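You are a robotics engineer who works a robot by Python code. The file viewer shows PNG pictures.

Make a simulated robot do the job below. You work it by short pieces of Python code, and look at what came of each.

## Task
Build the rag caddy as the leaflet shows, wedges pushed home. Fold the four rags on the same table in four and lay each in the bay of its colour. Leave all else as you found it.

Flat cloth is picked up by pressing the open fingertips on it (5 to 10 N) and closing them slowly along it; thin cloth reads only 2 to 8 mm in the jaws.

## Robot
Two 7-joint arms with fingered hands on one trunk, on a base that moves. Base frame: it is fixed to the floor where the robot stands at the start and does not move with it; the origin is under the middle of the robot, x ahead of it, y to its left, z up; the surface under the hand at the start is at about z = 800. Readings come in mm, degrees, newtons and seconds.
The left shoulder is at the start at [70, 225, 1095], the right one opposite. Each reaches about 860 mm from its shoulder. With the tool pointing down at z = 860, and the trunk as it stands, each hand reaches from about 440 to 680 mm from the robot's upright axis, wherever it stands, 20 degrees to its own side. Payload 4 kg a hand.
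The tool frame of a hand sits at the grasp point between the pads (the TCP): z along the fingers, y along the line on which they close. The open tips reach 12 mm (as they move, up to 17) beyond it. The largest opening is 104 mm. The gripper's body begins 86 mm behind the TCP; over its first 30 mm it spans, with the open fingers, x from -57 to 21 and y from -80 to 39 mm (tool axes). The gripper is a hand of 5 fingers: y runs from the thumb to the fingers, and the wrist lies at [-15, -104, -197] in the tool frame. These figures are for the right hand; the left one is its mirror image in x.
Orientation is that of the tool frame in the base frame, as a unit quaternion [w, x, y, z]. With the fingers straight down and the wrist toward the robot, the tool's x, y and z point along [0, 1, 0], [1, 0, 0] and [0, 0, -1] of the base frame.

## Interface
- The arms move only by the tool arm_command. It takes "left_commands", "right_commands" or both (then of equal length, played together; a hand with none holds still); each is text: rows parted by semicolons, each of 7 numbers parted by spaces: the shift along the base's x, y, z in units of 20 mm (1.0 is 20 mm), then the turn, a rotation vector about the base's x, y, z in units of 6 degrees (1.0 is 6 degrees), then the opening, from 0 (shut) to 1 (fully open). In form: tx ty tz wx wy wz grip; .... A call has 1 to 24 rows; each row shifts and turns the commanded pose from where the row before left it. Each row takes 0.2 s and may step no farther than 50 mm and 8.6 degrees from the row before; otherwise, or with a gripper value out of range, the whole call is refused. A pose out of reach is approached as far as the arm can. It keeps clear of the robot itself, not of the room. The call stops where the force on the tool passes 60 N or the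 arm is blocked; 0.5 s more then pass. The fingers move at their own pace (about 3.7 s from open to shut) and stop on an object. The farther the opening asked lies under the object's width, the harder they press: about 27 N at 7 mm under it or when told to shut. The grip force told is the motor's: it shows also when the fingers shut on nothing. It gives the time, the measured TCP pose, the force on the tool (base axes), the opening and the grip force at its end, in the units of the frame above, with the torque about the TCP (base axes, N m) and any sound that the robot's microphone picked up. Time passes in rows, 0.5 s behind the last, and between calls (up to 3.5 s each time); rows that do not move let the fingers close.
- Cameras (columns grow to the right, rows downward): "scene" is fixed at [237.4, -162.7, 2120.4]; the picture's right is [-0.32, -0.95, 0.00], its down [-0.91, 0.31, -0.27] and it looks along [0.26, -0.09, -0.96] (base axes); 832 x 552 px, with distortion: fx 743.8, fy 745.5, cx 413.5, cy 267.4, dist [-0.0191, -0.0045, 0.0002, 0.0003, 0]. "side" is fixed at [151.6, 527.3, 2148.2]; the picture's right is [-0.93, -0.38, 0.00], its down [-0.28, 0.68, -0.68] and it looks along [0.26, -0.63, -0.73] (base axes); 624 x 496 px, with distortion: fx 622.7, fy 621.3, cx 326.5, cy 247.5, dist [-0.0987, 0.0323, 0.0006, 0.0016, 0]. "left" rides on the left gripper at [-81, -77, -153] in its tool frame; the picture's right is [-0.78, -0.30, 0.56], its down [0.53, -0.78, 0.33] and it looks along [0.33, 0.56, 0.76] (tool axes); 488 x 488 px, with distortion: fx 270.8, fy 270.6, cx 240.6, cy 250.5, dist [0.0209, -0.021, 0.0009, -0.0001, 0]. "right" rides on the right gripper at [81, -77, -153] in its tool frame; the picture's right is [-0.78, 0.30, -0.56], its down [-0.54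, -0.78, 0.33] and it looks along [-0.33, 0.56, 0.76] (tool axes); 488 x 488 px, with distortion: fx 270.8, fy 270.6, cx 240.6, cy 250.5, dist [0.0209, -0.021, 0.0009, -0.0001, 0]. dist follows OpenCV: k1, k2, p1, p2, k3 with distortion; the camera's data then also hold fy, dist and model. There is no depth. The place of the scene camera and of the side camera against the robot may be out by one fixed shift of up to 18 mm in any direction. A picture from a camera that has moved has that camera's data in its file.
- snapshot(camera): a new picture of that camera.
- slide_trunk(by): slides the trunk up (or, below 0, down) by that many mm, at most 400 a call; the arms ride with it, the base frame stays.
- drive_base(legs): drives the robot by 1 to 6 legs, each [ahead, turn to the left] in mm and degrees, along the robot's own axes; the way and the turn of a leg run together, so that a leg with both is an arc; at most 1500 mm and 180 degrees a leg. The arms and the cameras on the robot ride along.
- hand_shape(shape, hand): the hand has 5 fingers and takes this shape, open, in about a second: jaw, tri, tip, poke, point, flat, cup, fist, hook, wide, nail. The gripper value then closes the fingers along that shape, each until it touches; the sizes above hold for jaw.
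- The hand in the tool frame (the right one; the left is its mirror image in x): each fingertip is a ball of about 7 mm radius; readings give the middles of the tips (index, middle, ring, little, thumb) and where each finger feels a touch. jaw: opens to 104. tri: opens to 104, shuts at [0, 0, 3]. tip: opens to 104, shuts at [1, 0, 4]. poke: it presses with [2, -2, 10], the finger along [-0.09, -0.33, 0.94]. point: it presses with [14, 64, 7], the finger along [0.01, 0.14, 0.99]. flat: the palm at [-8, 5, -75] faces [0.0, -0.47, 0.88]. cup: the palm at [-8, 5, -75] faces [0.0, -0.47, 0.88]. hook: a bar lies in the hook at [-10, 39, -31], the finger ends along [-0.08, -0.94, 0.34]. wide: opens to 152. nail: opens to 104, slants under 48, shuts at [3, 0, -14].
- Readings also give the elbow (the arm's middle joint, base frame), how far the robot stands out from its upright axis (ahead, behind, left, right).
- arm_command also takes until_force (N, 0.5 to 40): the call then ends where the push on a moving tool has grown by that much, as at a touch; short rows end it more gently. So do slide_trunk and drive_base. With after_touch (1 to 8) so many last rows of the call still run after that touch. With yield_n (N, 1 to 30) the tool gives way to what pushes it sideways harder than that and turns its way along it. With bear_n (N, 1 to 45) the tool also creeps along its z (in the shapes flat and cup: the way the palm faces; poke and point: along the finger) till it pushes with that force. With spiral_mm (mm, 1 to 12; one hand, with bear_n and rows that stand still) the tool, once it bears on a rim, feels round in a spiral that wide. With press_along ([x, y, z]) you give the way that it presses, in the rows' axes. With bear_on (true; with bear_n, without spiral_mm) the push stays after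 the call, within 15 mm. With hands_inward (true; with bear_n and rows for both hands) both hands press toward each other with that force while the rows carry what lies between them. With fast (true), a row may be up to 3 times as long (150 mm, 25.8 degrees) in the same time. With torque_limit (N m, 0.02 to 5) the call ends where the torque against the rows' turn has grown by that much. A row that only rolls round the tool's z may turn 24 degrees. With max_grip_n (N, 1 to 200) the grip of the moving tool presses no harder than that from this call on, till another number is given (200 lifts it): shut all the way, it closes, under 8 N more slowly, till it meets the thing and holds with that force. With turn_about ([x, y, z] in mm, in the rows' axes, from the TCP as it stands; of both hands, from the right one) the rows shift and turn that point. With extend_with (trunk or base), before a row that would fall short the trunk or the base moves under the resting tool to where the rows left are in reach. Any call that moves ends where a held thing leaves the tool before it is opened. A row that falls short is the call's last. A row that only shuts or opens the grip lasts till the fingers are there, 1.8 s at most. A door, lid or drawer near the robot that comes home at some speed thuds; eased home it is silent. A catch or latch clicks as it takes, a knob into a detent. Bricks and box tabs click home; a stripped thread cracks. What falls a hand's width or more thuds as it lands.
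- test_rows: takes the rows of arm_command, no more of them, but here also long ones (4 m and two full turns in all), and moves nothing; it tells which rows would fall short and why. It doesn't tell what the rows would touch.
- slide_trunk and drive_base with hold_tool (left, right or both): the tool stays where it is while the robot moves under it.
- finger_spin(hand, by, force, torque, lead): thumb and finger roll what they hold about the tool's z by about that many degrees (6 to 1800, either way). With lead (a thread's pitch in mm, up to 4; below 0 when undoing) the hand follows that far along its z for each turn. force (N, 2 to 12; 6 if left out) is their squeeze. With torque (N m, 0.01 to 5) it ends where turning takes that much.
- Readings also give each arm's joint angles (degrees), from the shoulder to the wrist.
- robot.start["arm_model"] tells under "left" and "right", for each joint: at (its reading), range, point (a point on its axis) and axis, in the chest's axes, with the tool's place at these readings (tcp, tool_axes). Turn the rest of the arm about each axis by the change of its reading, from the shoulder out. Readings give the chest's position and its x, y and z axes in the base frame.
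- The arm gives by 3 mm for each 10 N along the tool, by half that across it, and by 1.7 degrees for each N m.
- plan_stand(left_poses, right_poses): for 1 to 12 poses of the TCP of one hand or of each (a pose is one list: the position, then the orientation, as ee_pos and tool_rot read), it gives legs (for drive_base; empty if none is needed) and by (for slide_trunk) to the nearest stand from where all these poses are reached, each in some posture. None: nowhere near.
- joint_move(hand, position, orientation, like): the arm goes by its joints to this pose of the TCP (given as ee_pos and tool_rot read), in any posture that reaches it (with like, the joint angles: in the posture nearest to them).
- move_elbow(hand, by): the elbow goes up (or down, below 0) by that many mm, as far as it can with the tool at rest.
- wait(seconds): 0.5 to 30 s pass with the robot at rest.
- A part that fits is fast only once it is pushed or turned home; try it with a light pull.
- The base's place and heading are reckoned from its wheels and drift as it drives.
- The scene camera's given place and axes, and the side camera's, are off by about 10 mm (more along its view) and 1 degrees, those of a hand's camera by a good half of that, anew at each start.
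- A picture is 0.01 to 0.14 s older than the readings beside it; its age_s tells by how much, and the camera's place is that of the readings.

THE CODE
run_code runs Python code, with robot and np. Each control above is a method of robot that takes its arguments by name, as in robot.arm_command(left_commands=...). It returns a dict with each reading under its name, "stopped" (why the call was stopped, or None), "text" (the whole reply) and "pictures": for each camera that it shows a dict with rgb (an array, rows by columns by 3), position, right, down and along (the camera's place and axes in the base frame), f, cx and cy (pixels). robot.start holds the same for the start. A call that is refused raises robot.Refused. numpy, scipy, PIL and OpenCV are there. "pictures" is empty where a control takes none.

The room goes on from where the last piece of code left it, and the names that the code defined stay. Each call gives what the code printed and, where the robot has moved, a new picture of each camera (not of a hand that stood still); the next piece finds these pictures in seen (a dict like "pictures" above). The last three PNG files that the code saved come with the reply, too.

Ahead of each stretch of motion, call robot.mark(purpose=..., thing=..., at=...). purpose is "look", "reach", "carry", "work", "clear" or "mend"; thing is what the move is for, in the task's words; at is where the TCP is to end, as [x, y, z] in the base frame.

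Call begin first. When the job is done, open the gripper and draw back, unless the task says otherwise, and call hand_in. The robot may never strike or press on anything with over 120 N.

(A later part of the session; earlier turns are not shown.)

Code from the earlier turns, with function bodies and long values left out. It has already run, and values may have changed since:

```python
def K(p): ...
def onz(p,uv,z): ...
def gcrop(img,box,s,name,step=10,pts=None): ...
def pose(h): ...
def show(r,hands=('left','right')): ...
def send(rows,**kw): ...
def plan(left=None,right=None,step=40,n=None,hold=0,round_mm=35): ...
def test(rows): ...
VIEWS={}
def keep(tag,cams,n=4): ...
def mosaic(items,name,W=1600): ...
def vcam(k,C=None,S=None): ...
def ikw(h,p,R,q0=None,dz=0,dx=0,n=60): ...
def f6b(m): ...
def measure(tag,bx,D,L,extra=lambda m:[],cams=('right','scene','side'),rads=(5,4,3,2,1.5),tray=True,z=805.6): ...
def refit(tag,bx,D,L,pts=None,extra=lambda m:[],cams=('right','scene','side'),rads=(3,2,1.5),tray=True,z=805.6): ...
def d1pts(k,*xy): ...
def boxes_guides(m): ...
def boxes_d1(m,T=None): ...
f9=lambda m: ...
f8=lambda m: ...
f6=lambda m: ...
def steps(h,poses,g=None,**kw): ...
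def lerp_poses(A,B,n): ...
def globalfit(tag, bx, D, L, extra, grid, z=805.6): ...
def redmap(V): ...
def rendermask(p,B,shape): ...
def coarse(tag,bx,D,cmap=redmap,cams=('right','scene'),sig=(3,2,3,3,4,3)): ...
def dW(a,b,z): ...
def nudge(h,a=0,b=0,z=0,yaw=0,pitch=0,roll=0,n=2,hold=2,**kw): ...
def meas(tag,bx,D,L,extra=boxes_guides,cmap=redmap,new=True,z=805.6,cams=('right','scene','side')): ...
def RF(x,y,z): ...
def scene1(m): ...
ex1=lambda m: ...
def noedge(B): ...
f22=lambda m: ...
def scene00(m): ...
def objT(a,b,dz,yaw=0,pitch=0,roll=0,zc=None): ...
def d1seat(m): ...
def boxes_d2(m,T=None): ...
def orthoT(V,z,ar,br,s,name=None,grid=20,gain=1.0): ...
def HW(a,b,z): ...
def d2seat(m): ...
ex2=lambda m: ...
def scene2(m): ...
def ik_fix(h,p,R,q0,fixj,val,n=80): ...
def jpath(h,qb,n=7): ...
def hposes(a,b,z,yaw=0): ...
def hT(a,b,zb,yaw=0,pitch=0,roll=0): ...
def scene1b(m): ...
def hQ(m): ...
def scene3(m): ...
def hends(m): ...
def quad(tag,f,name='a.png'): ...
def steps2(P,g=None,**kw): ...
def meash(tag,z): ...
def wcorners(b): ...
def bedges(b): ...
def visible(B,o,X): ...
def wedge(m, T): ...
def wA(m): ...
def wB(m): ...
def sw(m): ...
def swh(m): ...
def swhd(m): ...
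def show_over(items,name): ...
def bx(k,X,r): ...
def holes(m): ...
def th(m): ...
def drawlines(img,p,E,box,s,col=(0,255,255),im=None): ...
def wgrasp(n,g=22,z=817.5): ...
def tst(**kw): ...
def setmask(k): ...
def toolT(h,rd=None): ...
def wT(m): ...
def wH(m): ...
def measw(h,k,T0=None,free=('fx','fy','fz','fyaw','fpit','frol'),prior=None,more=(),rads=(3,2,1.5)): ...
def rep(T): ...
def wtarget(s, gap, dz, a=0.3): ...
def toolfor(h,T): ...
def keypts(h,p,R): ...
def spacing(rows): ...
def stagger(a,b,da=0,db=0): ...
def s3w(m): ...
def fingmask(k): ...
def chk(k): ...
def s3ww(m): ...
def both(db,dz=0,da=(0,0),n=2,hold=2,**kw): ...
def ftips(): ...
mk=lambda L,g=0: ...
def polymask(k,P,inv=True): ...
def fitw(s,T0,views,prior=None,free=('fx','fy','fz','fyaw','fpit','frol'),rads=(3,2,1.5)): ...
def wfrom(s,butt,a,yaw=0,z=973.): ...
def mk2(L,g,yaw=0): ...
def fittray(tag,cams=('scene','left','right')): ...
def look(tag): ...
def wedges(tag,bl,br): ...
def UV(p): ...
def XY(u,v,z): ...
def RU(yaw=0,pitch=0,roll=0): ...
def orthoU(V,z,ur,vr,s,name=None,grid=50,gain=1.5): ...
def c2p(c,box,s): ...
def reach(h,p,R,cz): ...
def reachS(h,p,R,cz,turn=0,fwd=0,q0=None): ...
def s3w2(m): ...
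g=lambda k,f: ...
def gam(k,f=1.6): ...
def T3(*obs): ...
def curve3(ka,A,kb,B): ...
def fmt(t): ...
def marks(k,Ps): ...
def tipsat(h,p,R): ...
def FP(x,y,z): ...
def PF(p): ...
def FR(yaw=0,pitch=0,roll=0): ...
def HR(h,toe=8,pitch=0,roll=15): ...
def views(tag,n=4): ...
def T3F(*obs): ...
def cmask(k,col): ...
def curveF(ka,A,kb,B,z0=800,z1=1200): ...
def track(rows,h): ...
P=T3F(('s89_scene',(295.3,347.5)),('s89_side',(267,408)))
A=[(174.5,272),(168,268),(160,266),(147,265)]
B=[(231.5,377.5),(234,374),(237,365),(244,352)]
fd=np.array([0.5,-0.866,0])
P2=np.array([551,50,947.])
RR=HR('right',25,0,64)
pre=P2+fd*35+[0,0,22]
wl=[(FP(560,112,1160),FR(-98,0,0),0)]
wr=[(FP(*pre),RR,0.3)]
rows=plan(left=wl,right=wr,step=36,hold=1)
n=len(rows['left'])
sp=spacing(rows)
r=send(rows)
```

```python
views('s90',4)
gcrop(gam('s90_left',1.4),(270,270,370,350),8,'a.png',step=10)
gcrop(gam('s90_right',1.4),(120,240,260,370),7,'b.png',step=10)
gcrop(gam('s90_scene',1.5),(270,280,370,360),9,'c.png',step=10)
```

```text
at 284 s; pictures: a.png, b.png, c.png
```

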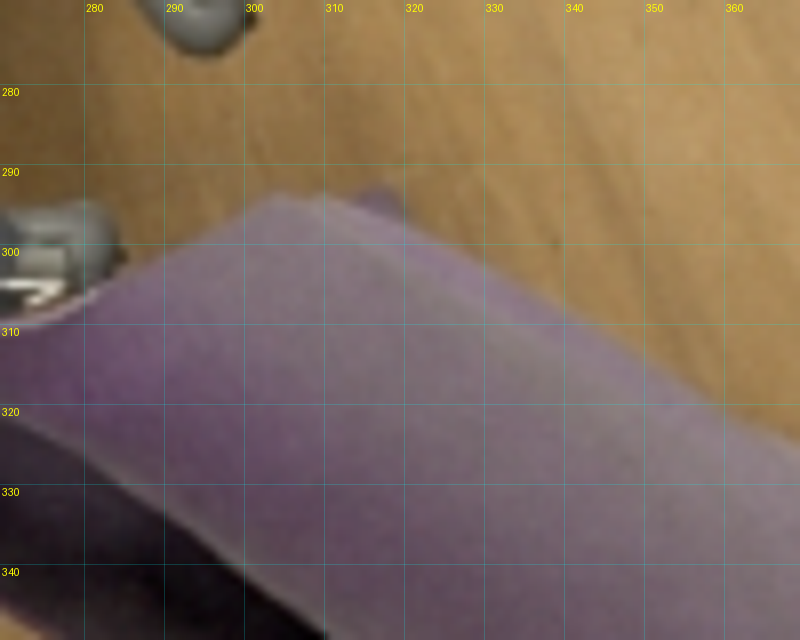

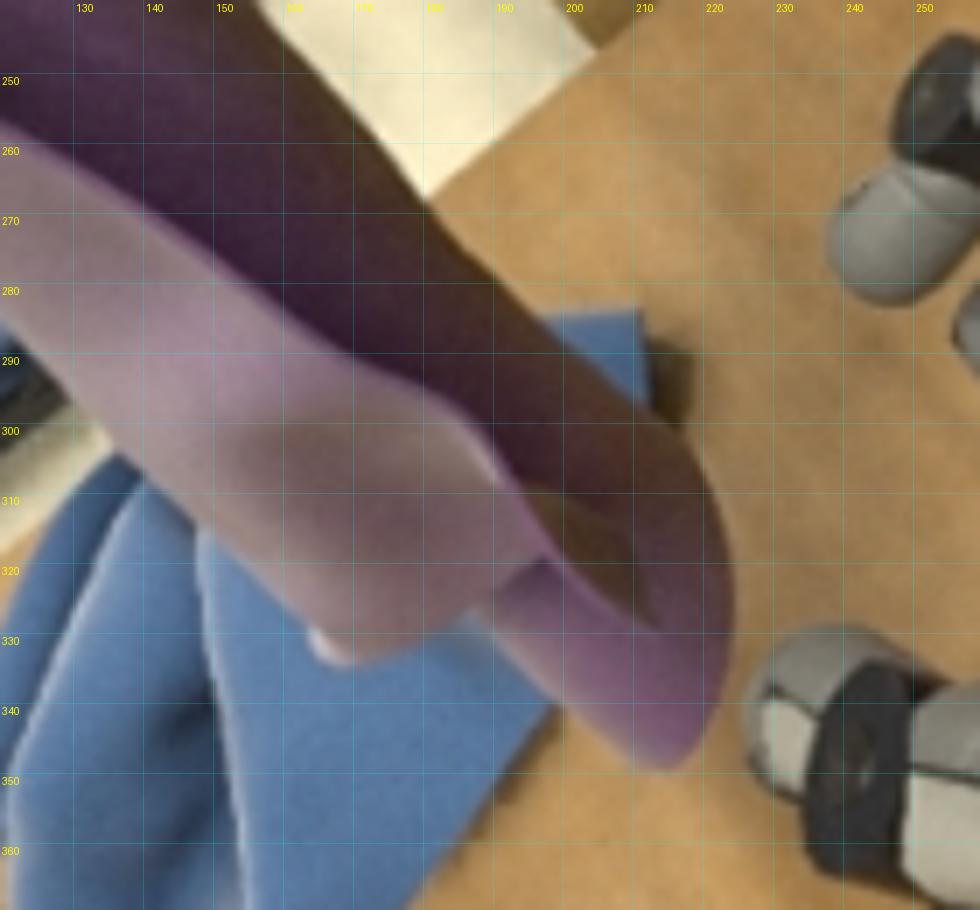

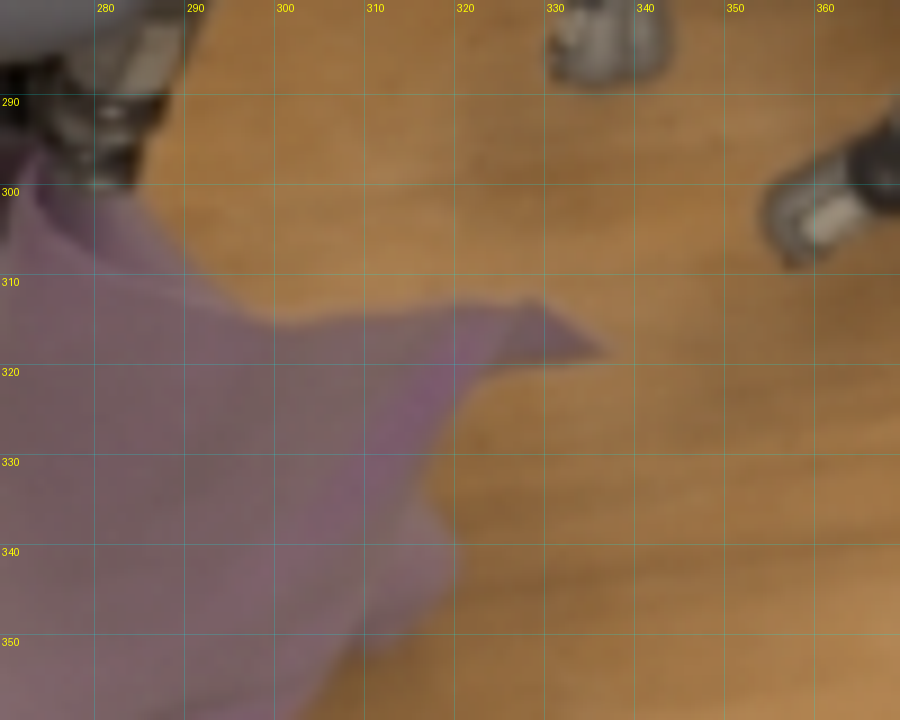

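```python
print(T3F(('s90_left',(317,292.5)),('s90_right',(197,319)),('s90_scene',(337.5,319))))
print(T3F(('s90_left',(317,292.5)),('s90_right',(197,319))))
print(T3F(('s90_scene',(337.5,319)),('s90_right',(197,319))))
A=[(197,319),(191,308),(185,298),(178,294),(168,290),(150,276),(130,262),(100,243)]
print(curveF('s90_right',A,'s90_scene',[(337.5,319),(333,315.5),(328.5,313),(320,313),(310,314),(300,315),(295,314),(285,311),(275,303)],850,1170))
print(curveF('s90_right',A,'s90_left',[(317,292.5),(312,294),(304,294),(290,301),(280,307),(270,310)],850,1170))
A=[(197,319),(190,324),(180,330),(170,334),(164,331)]
print(curveF('s90_right',A,'s90_scene',[(337.5,319),(330,320),(323,321),(318,328),(315,335),(310,348),(303,358)],850,1170))
p,R=pose('right'); print([PF(x) for x in tipsat('right',p,R)])
```

```text
(array([538.5,  55. , 965.9]), [1.6, 1.9, 3.3])
(array([539.9,  55.9, 966.6]), [0.1, 0.1])
(array([537.7,  54.2, 967. ]), [2.5, 2.5])
[[ 540.    56.5  966.1    0.1]
 [ 543.3   59.7  974.8    0. ]
 [ 545.9   63.4  982.3    0.1]
 [ 544.9   64.6  988.6    0. ]
 [ 542.6   64.4  997.6    0.1]
 [ 542.1   71.1 1011.6    0. ]
 [ 540.8   77.3 1026.1    0.1]
 [ 538.1   85.  1045.8    0. ]]
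[[ 540.    55.8  966.7    0.1]
 [ 543.3   58.2  976.1    0.2]
 [ 545.9   59.5  985.4    0.1]
 [ 544.9   61.8  990.7    0.1]
 [ 542.6   65.2  997.     0. ]
 [ 542.1   69.8 1012.4    0.2]
 [ 540.8   75.5 1027.     0.2]
 [ 538.2   83.2 1046.5    0.2]]
[[539.5  90.9 933.3   0. ]
 [534.4  53.9 970.8   0. ]
 [521.5 109.6 923.7   0.1]
 [511.3 125.  916.7   0. ]
 [511.2 120.1 929.5   0. ]]
[array([586.7,  36.6, 975. ]), array([589.3,  28.4, 959.5]), array([547.3,  12.8, 968. ])]
at 284 s; pictures: none, as the robot has not moved
```

```python
RR=HR('right',10,0,64)
tgt=np.array([541,69,970.])
robot.mark(purpose='reach',thing='purple rag',at=list(map(float,FP(*tgt))))
rows=plan(right=[(FP(546,40,980),HR('right',12,0,64),0.3),(FP(*tgt),RR,0.3)],step=16,round_mm=10)
print(len(rows['right']),fmt(test(rows)),spacing(rows))
r=send(rows); show(r,['right'])
keep('s91',['right','left','scene'],1)
mosaic([(gam('s91_right',1.4),(120,200,320,400),4),(gam('s91_scene',1.4),(270,270,370,370),8)],'a.png')
```

```text
8 every row is in reach [209, 205, 201, 198, 194, 194, 186, 181]
t 287.3 stopped: None
  right [512.9, -100.1, 970.1] ypr [14.1 -0.4 64. ] F [-3.0, -1.9, 0.1] M [-0.08, -0.04, -0.36] w 29.9 gf 0.1 q [ 58.  35. -69. 105.  58. -28.  81.] el [322.0, -583.0, 1010.0]
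  > right joints allow a turn about the tool's z of: [150.0, -10.0]
at 289 s; pictures: scene, right, side, a.png
```

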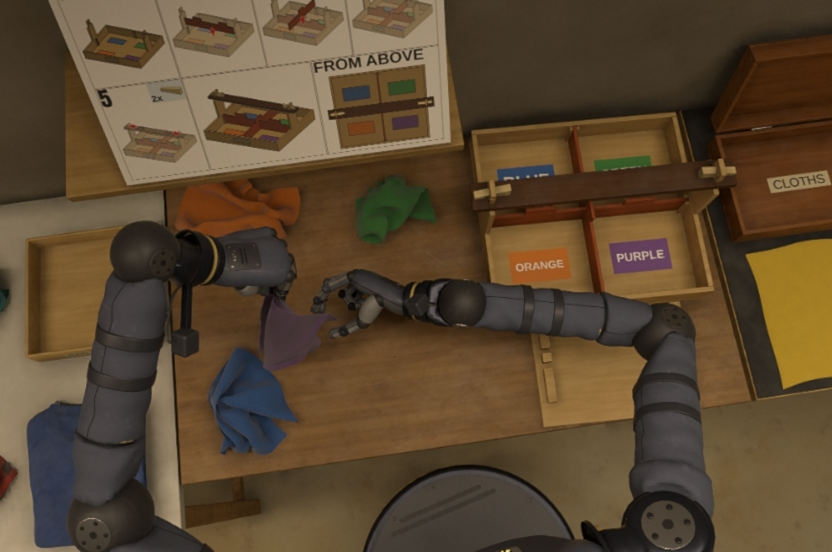

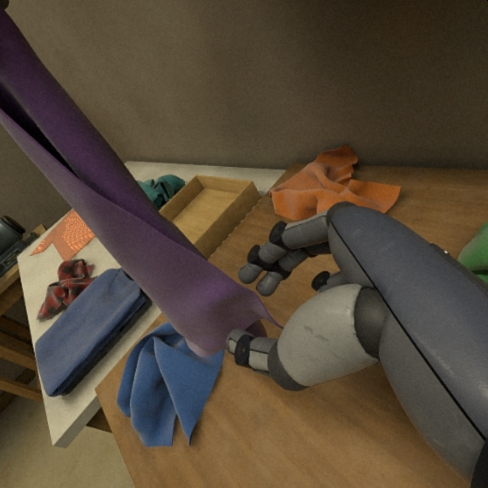

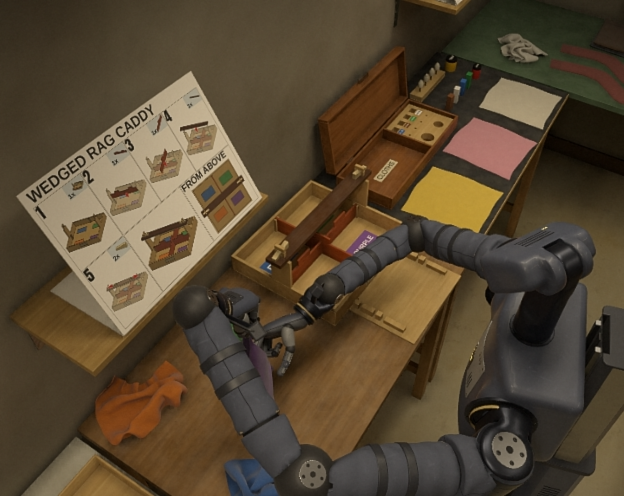

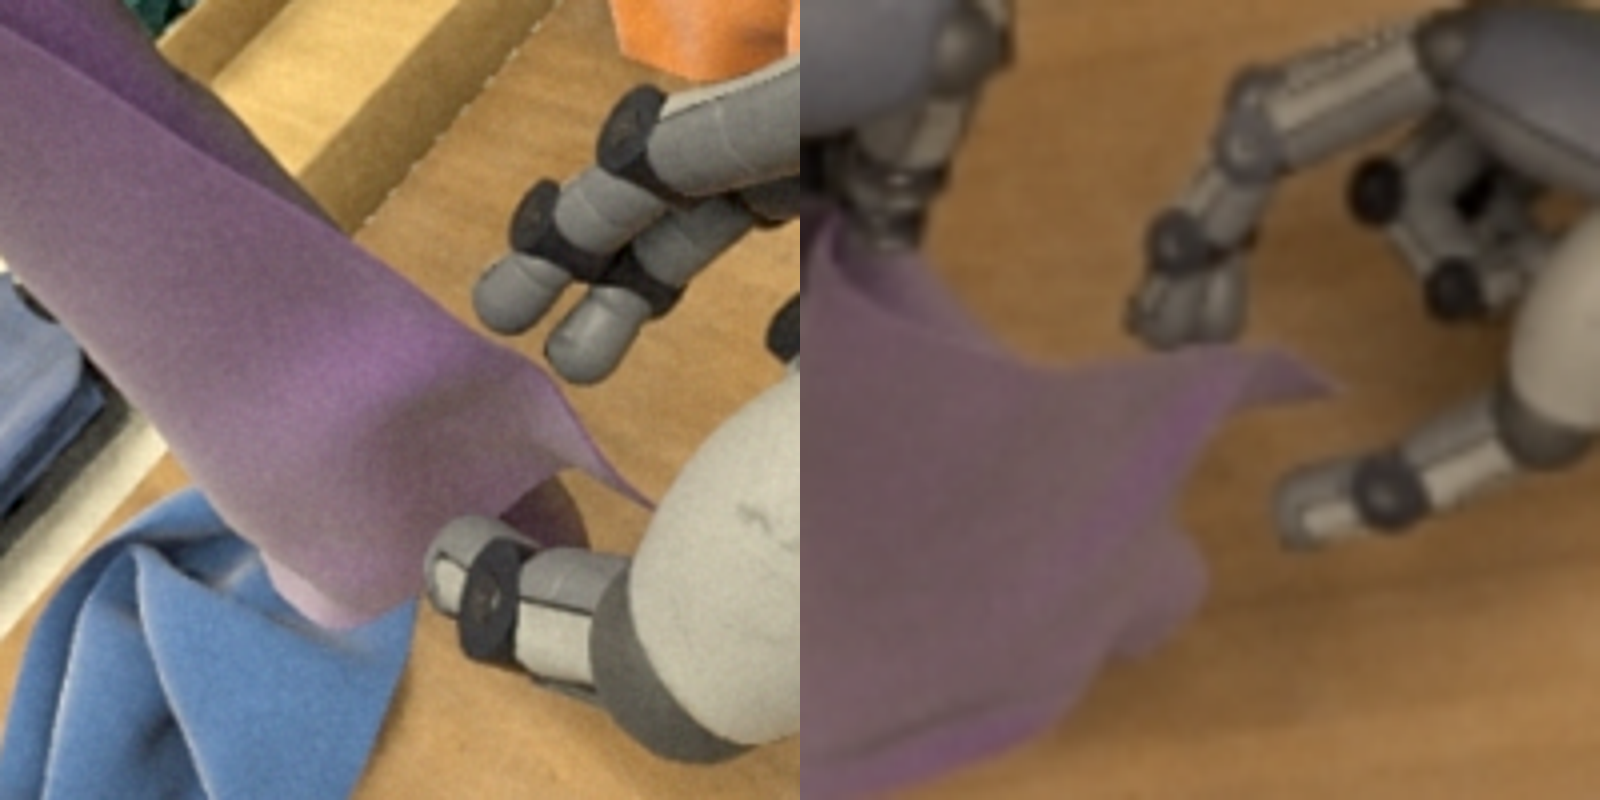

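```python
print(curveF('s91_right',[(284,327),(272,321),(263,317),(255,321),(246,328)],'s91_scene',[(337.5,319),(330,320),(323,321),(318,328),(315,335),(310,348)],930,1000))
tgt=np.array([541,70,974.])
rows=plan(right=[(FP(*tgt),RR,0)],n=3,hold=5)
for r_ in rows['right']: r_[6]=0
r=send(rows); show(r,['right'])
keep('s92',['right','left','scene'],1)
mosaic([(gam('s92_right',1.4),(120,200,320,400),4),(gam('s92_scene',1.4),(270,270,370,370),8)],'a.png')
```

```text
[[546.9  62.6 930.2   0.5]
 [548.1  72.6 932.8   0. ]
 [538.3  61.8 962.7   0. ]
 [543.4  85.1 935.6   0. ]
 [537.3  93.6 930.8   0. ]]
t 296.0 stopped: None
  right [514.1, -99.3, 972.8] ypr [14.1 -0.  64.2] F [-0.9, -1.8, -0.6] M [0.05, 0.1, -0.21] w 0.0 gf 26.9 q [ 59.  34. -69. 104.  59. -28.  81.] el [324.0, -582.0, 1012.0]
  > left_mean force: [-0.96, -0.25, -1.97]
  > right_mean force: [-0.99, -1.88, -0.54]
  > right joints allow a turn about the tool's z of: [150.0, -10.0]
at 298 s; pictures: scene, right, side, a.png
```

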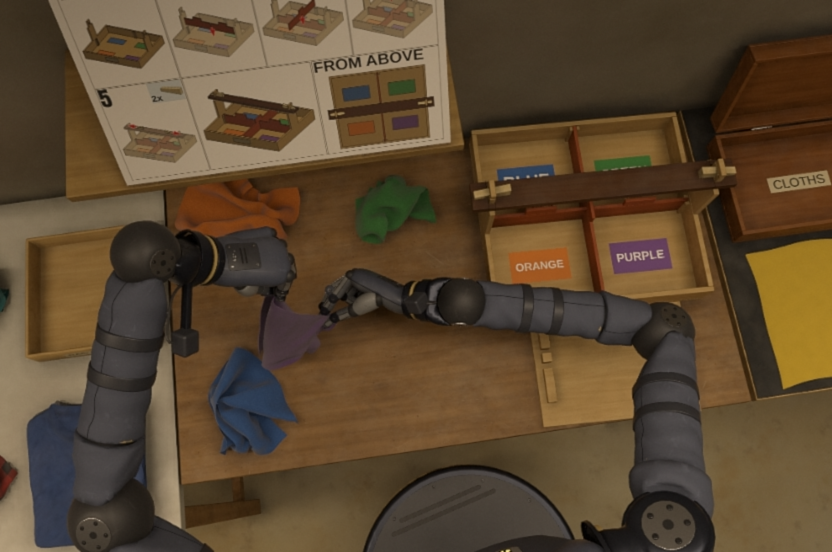

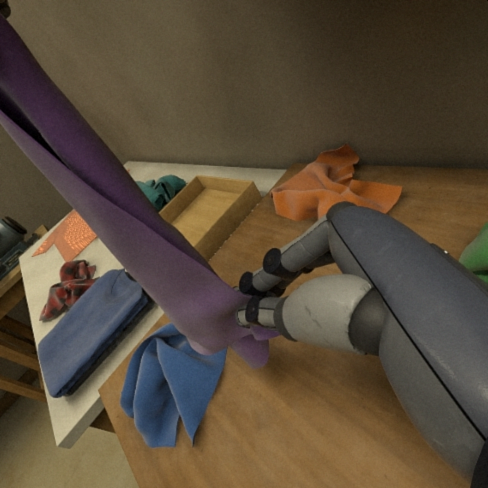

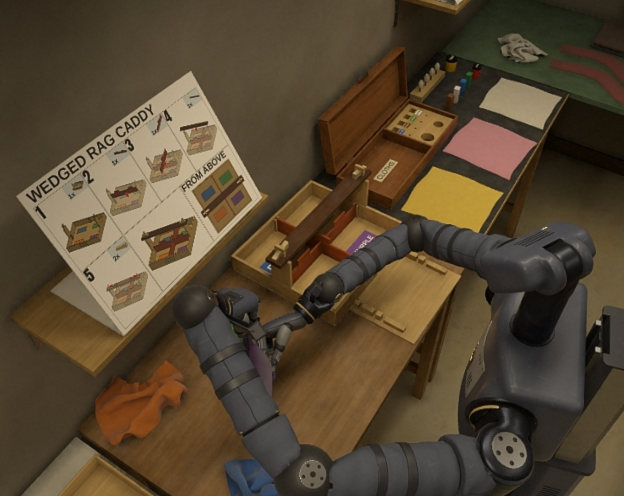

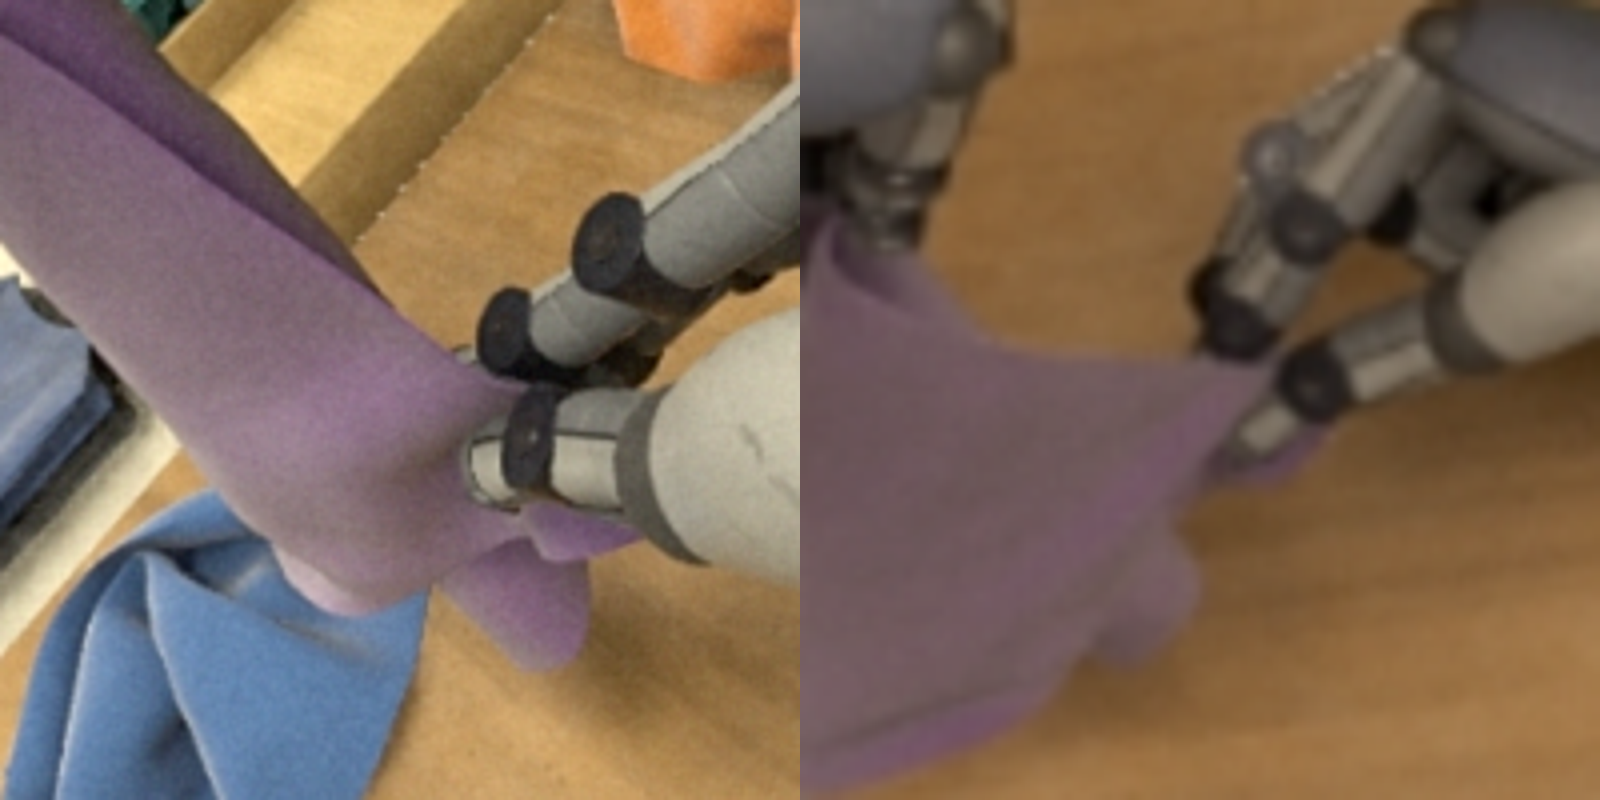

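```python
wl=[(FP(575,118,1140),FR(-60,0,-4),0),(FP(605,105,1075),HR('left'),0)]
wr=[(FP(565,-10,1010),HR('right',9,0,48),0),(FP(605,-105,1075),HR('right'),0)]
rows=plan(left=wl,right=wr,step=36,hold=1); n=len(rows['left'])
print(n,fmt(test(rows))); sp=spacing(rows); print(sp)
d=np.linalg.norm(track(rows,'left')-track(rows,'right'),axis=1);print(d)
assert min(sp)>110 and d.max()<213
robot.mark(purpose='work',thing='purple rag',at=list(map(float,FP(605,105,1075))))
r=send(rows); show(r)
views('s93',2)
mosaic([(VIEWS['s93_left']['rgb'],(128,130,488,488),2.2),(VIEWS['s93_right']['rgb'],(0,130,360,488),2.2)],'a.png')
```

```text
17 every row is in reach
[182, 184, 181, 181, 182, 184, 184, 182, 182, 183, 185, 185, 174, 164, 158, 154, 154]
[188.8 184.1 181.6 181.3 183.  184.8 184.5 182.6 182.1 183.1 185.5 189.3 194.3 200.6 206.4 210.  210. ]
t 307.0 stopped: None
  left [574.6, -60.0, 1075.3] ypr [ -3.9  -0.1 -15.4] F [-0.5, -2.5, -1.5] M [0.02, -0.1, 0.13] w 0.0 gf 26.5 q [110.  41. -98.  97.  85. -58.  57.] el [263.0, 240.0, 1238.0]
  right [589.4, -268.4, 1076.0] ypr [12.3  0.4 15. ] F [-0.9, -1.2, -2.4] M [0.42, 0.01, -0.11] w 0.0 gf 26.8 q [ 93.  40. -75.  96.  75. -73.  54.] el [345.0, -606.0, 1172.0]
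  > left joints allow a turn about the tool's z of: [130.0, -130.0]
  > right joints allow a turn about the tool's z of: [130.0, -120.0]
at 310 s; pictures: scene, right, left, side, a.png
```

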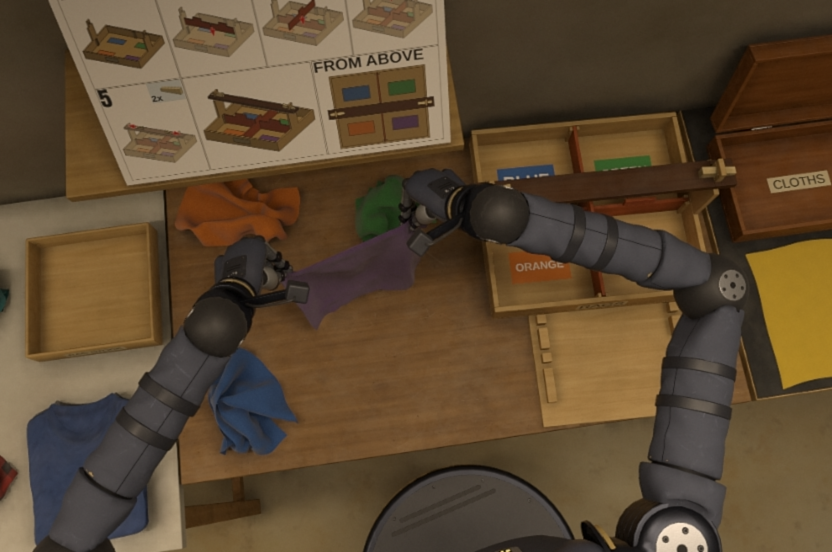

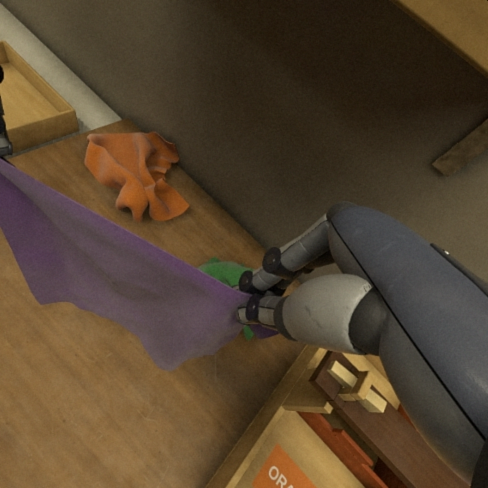

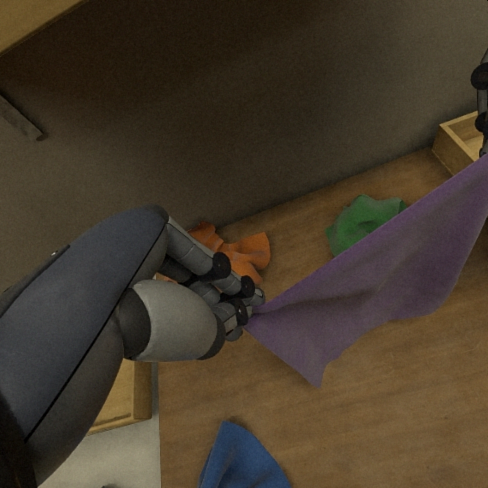

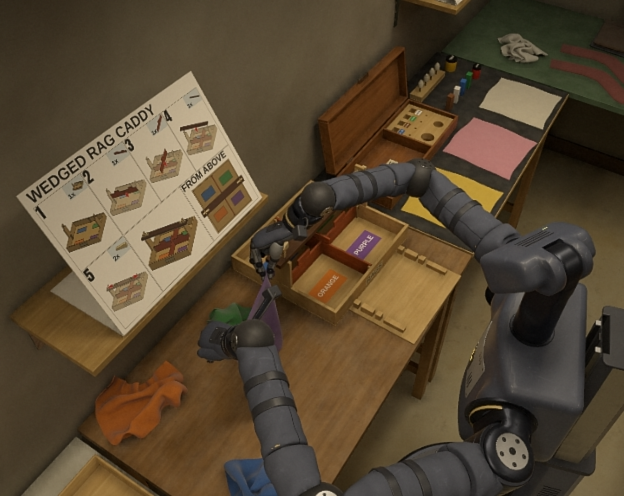

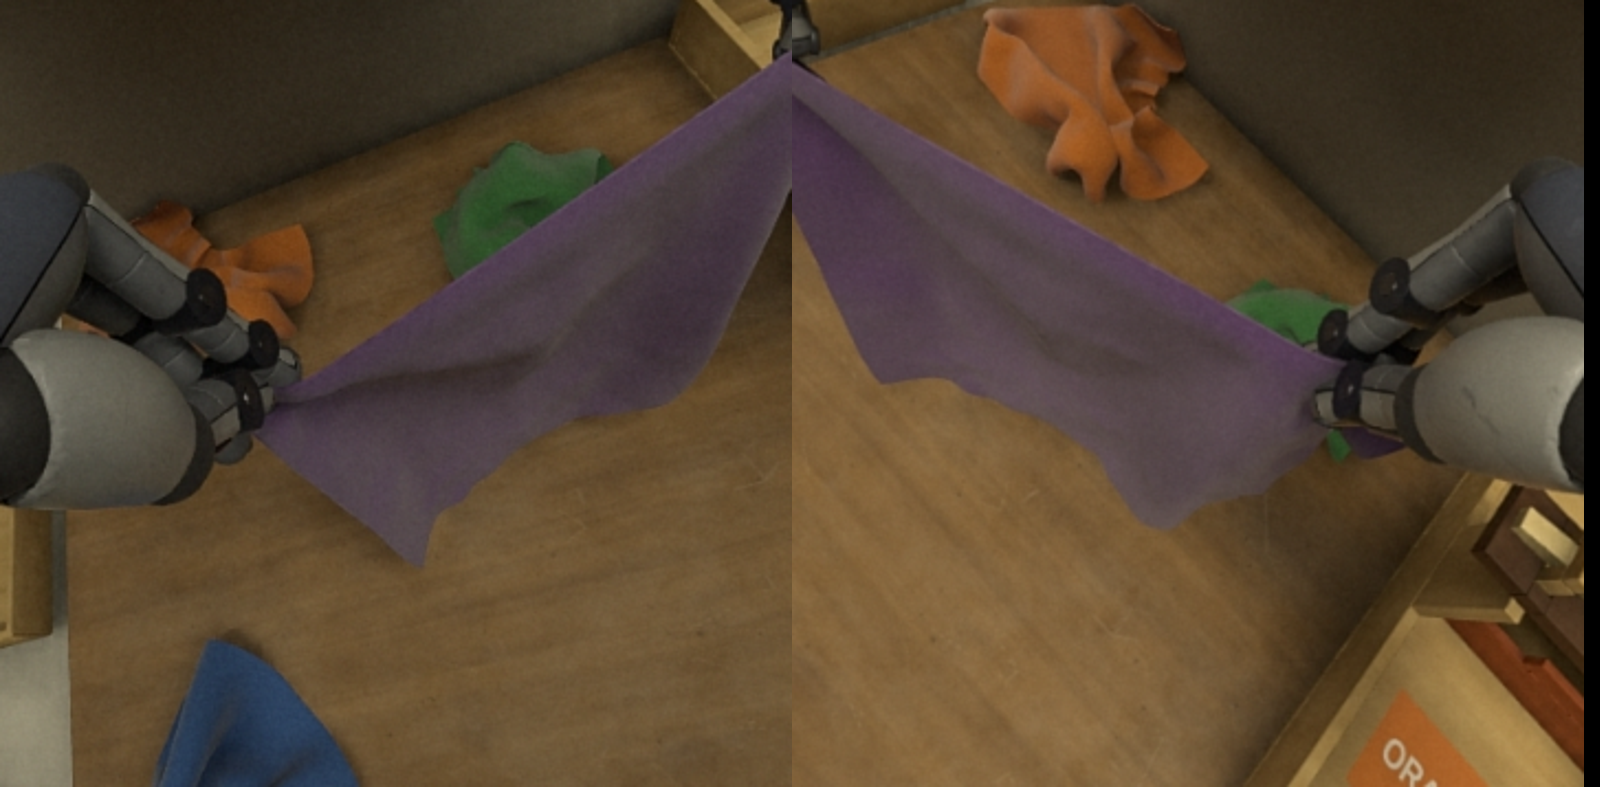

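```python
views('s93',4)
gcrop(gam('s93_right',1.4),(0,230,300,400),5,'a.png',step=20)
gcrop(gam('s93_left',1.4),(230,140,488,400),4,'b.png',step=20)
gcrop(gam('s93_scene',1.5),(270,200,450,340),7,'c.png',step=10)
print(T3F(('s93_left',(319.5,388)),('s93_right',(41,304)),('s93_scene',(316,329))))
```

```text
(array([565.5,  97.5, 828.3]), [1.0, 0.4, 1.0])
at 310 s; pictures: a.png, b.png, c.png
```

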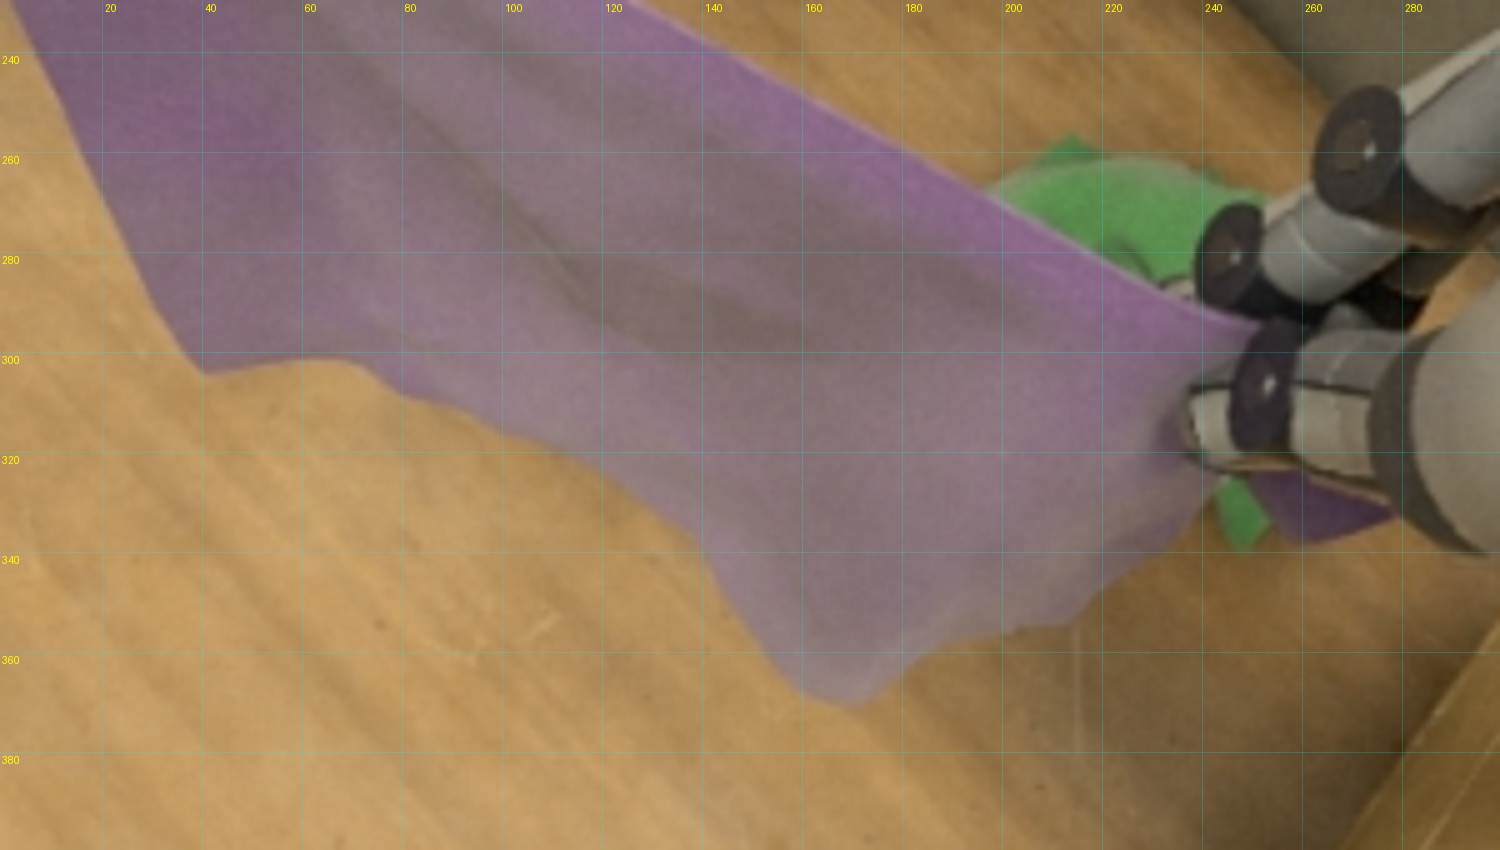

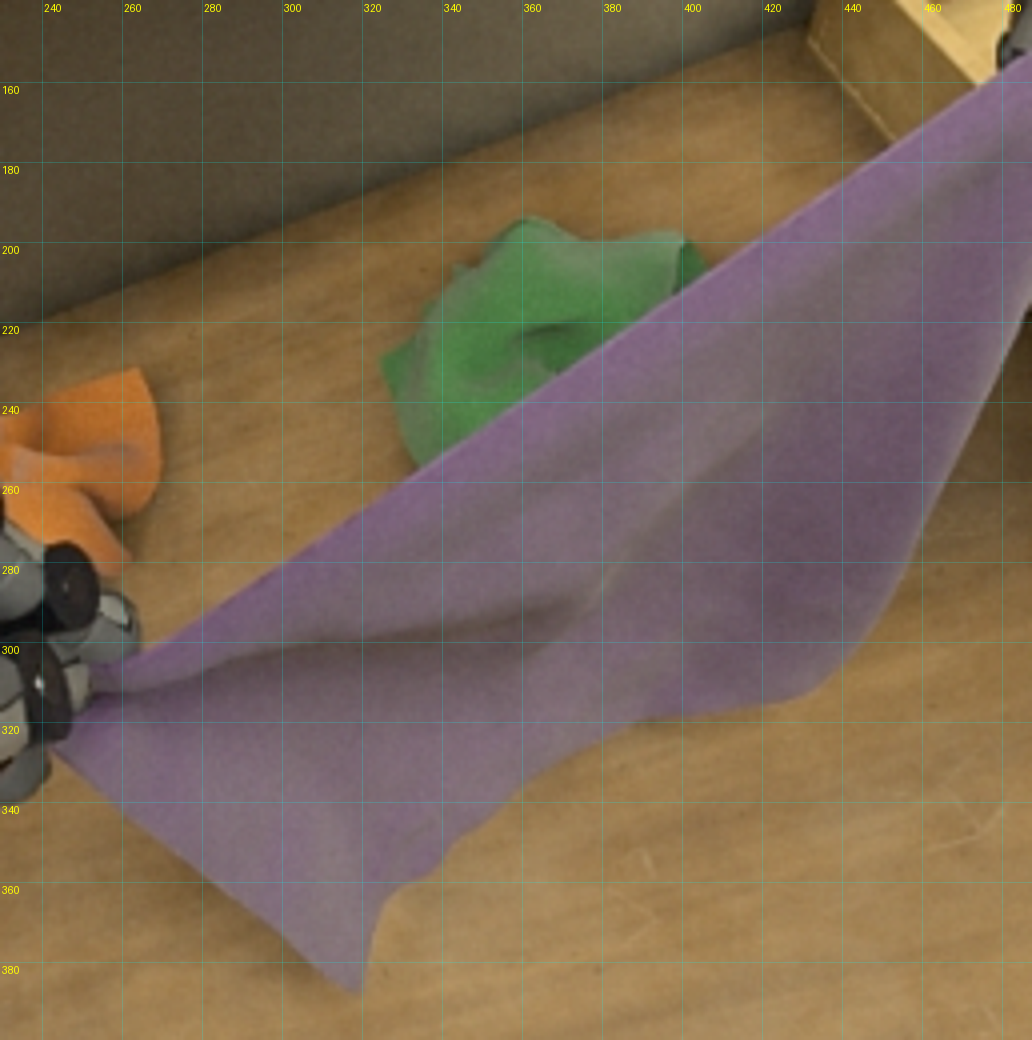

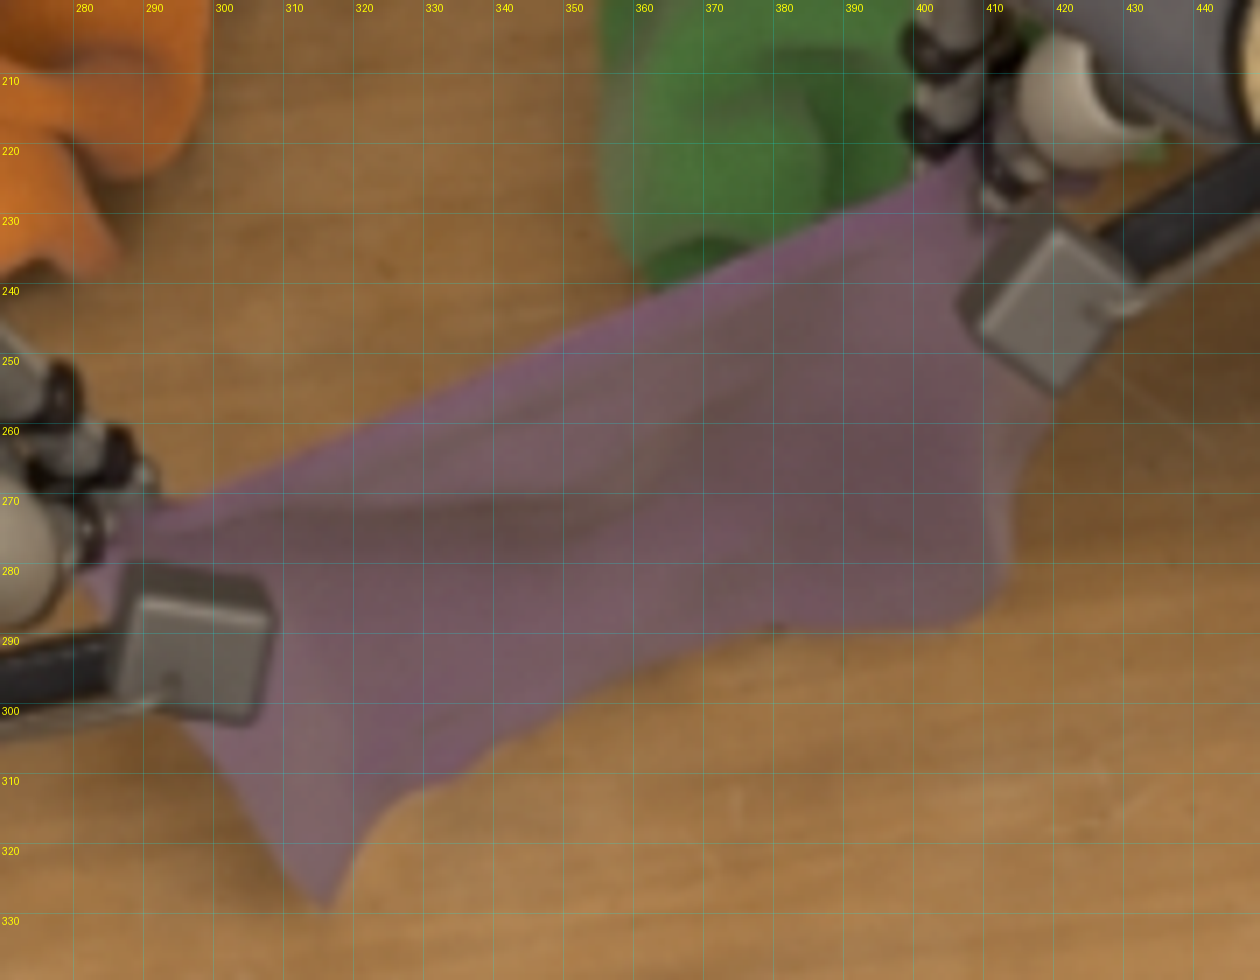

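```python
A=[(41,304),(66,301),(100,316),(122,324),(140,338),(158,366),(170,371),(190,359),(214,354),(232,340)]
B=[(316,329),(320,320),(325,313),(334,310),(345,303),(358,295),(378,290),(400,290),(408,288),(413,282),(414,268),(420,258),(428,245),(430,230)]
print(curveF('s93_right',A,'s93_scene',B,800,1000))
B=[(319.5,388),(322,374),(326,364),(337,357),(360,335),(390,320),(428,314),(440,306),(455,283),(470,250)]
print(curveF('s93_right',A[:7],'s93_left',B,800,1000))
for z in (825,835,845): print(PF(onz(vcam('s93_right'),np.array([214,354.]),z).ravel()))
gcrop(gam('s93_side',1.5),(230,260,320,380),8,'a.png',step=10)
```

```text
[[ 551.3   36.   979.7    0. ]
 [ 586.    80.9  814.7    0. ]
 [ 584.3   19.7  863.3    0. ]
 [ 596.7   -1.   819.3    0.1]
 [ 594.5  -32.4  811.     0.2]
 [ 572.9  -75.5  833.2    0. ]
 [ 568.7  -89.7  887.1    0. ]
 [ 590.3 -102.9  890.9    0. ]
 [ 614.5 -129.5  870.1    0. ]
 [ 664.6 -156.7  800.4    2.4]]
[[565.4  95.5 832.4   0. ]
 [583.2  73.9 834.4   0. ]
 [591.6  31.  815.6   0.1]
 [599.9   2.1 800.4   1.6]
 [564.5 -48.7 999.4   0.2]
 [572.1 -75.4 840.2   0. ]
 [573.8 -92.1 844.5   0.1]]
[ 625.2 -136.7  825. ]
[ 622.8 -135.1  835. ]
[ 620.5 -133.5  845. ]
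at 310 s; pictures: a.png
```

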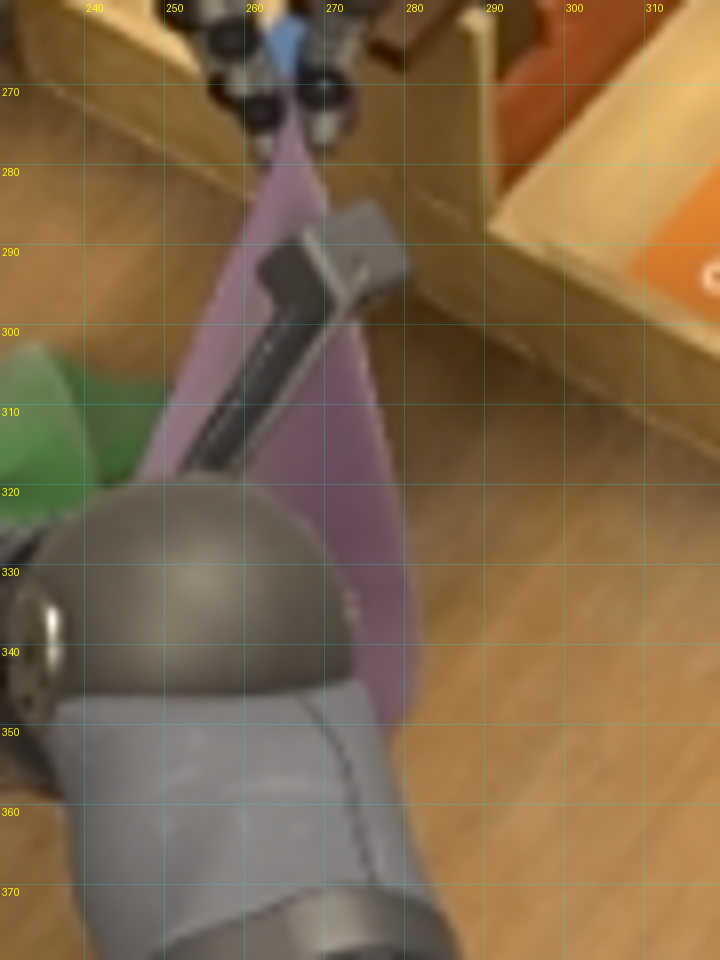

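```python
def both(pts,half=105,yc=0,dz=(0,0)):
    wl=[(FP(x,yc+half,z+dz[0]),HR('left',8,pi,15),0) for x,z,pi in pts]
    wr=[(FP(x,yc-half,z+dz[1]),HR('right',8,pi,15),0) for x,z,pi in pts]
    return wl,wr
wl,wr=both([(582,1043,0),(535,1016,0),(445,928,0)],dz=(0,-6))
rows=plan(left=wl,right=wr,step=20,hold=1,round_mm=20); n=len(rows['left'])
print(n,fmt(test(rows))); sp=spacing(rows); print(min(sp))
d=np.linalg.norm(track(rows,'left')-track(rows,'right'),axis=1);print(d.max())
assert min(sp)>110 and d.max()<213
robot.mark(purpose='work',thing='purple rag',at=list(map(float,FP(445,105,928))))
r=send(rows); show(r)
views('s94',2)
mosaic([(VIEWS['s94_left']['rgb'],(128,130,488,488),2.2),(VIEWS['s94_right']['rgb'],(0,130,360,488),2.2)],'a.png')
```

```text
14 every row is in reach
154
210.08569680013915
t 312.5 stopped: None
  left [414.0, -70.7, 928.5] ypr [ -3.4   0.1 -14.6] F [-0.3, -2.4, -0.7] M [0.18, -0.13, 0.02] w 0.0 gf 27.3 q [ 100.   54. -108.  135.   50.  -59.   91.] el [221.0, 290.0, 1177.0]
  right [430.0, -280.6, 922.1] ypr [12.5 -0.1 14.7] F [-0.4, -0.3, 0.6] M [0.32, 0.05, 0.15] w 0.0 gf 27.0 q [ 78.  55. -85. 134.  48. -68.  82.] el [286.0, -672.0, 1105.0]
  > left joints allow a turn about the tool's z of: [40.0, -100.0]
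  > right joints allow a turn about the tool's z of: [100.0, -230.0]
at 313 s; pictures: scene, right, left, side, a.png
```

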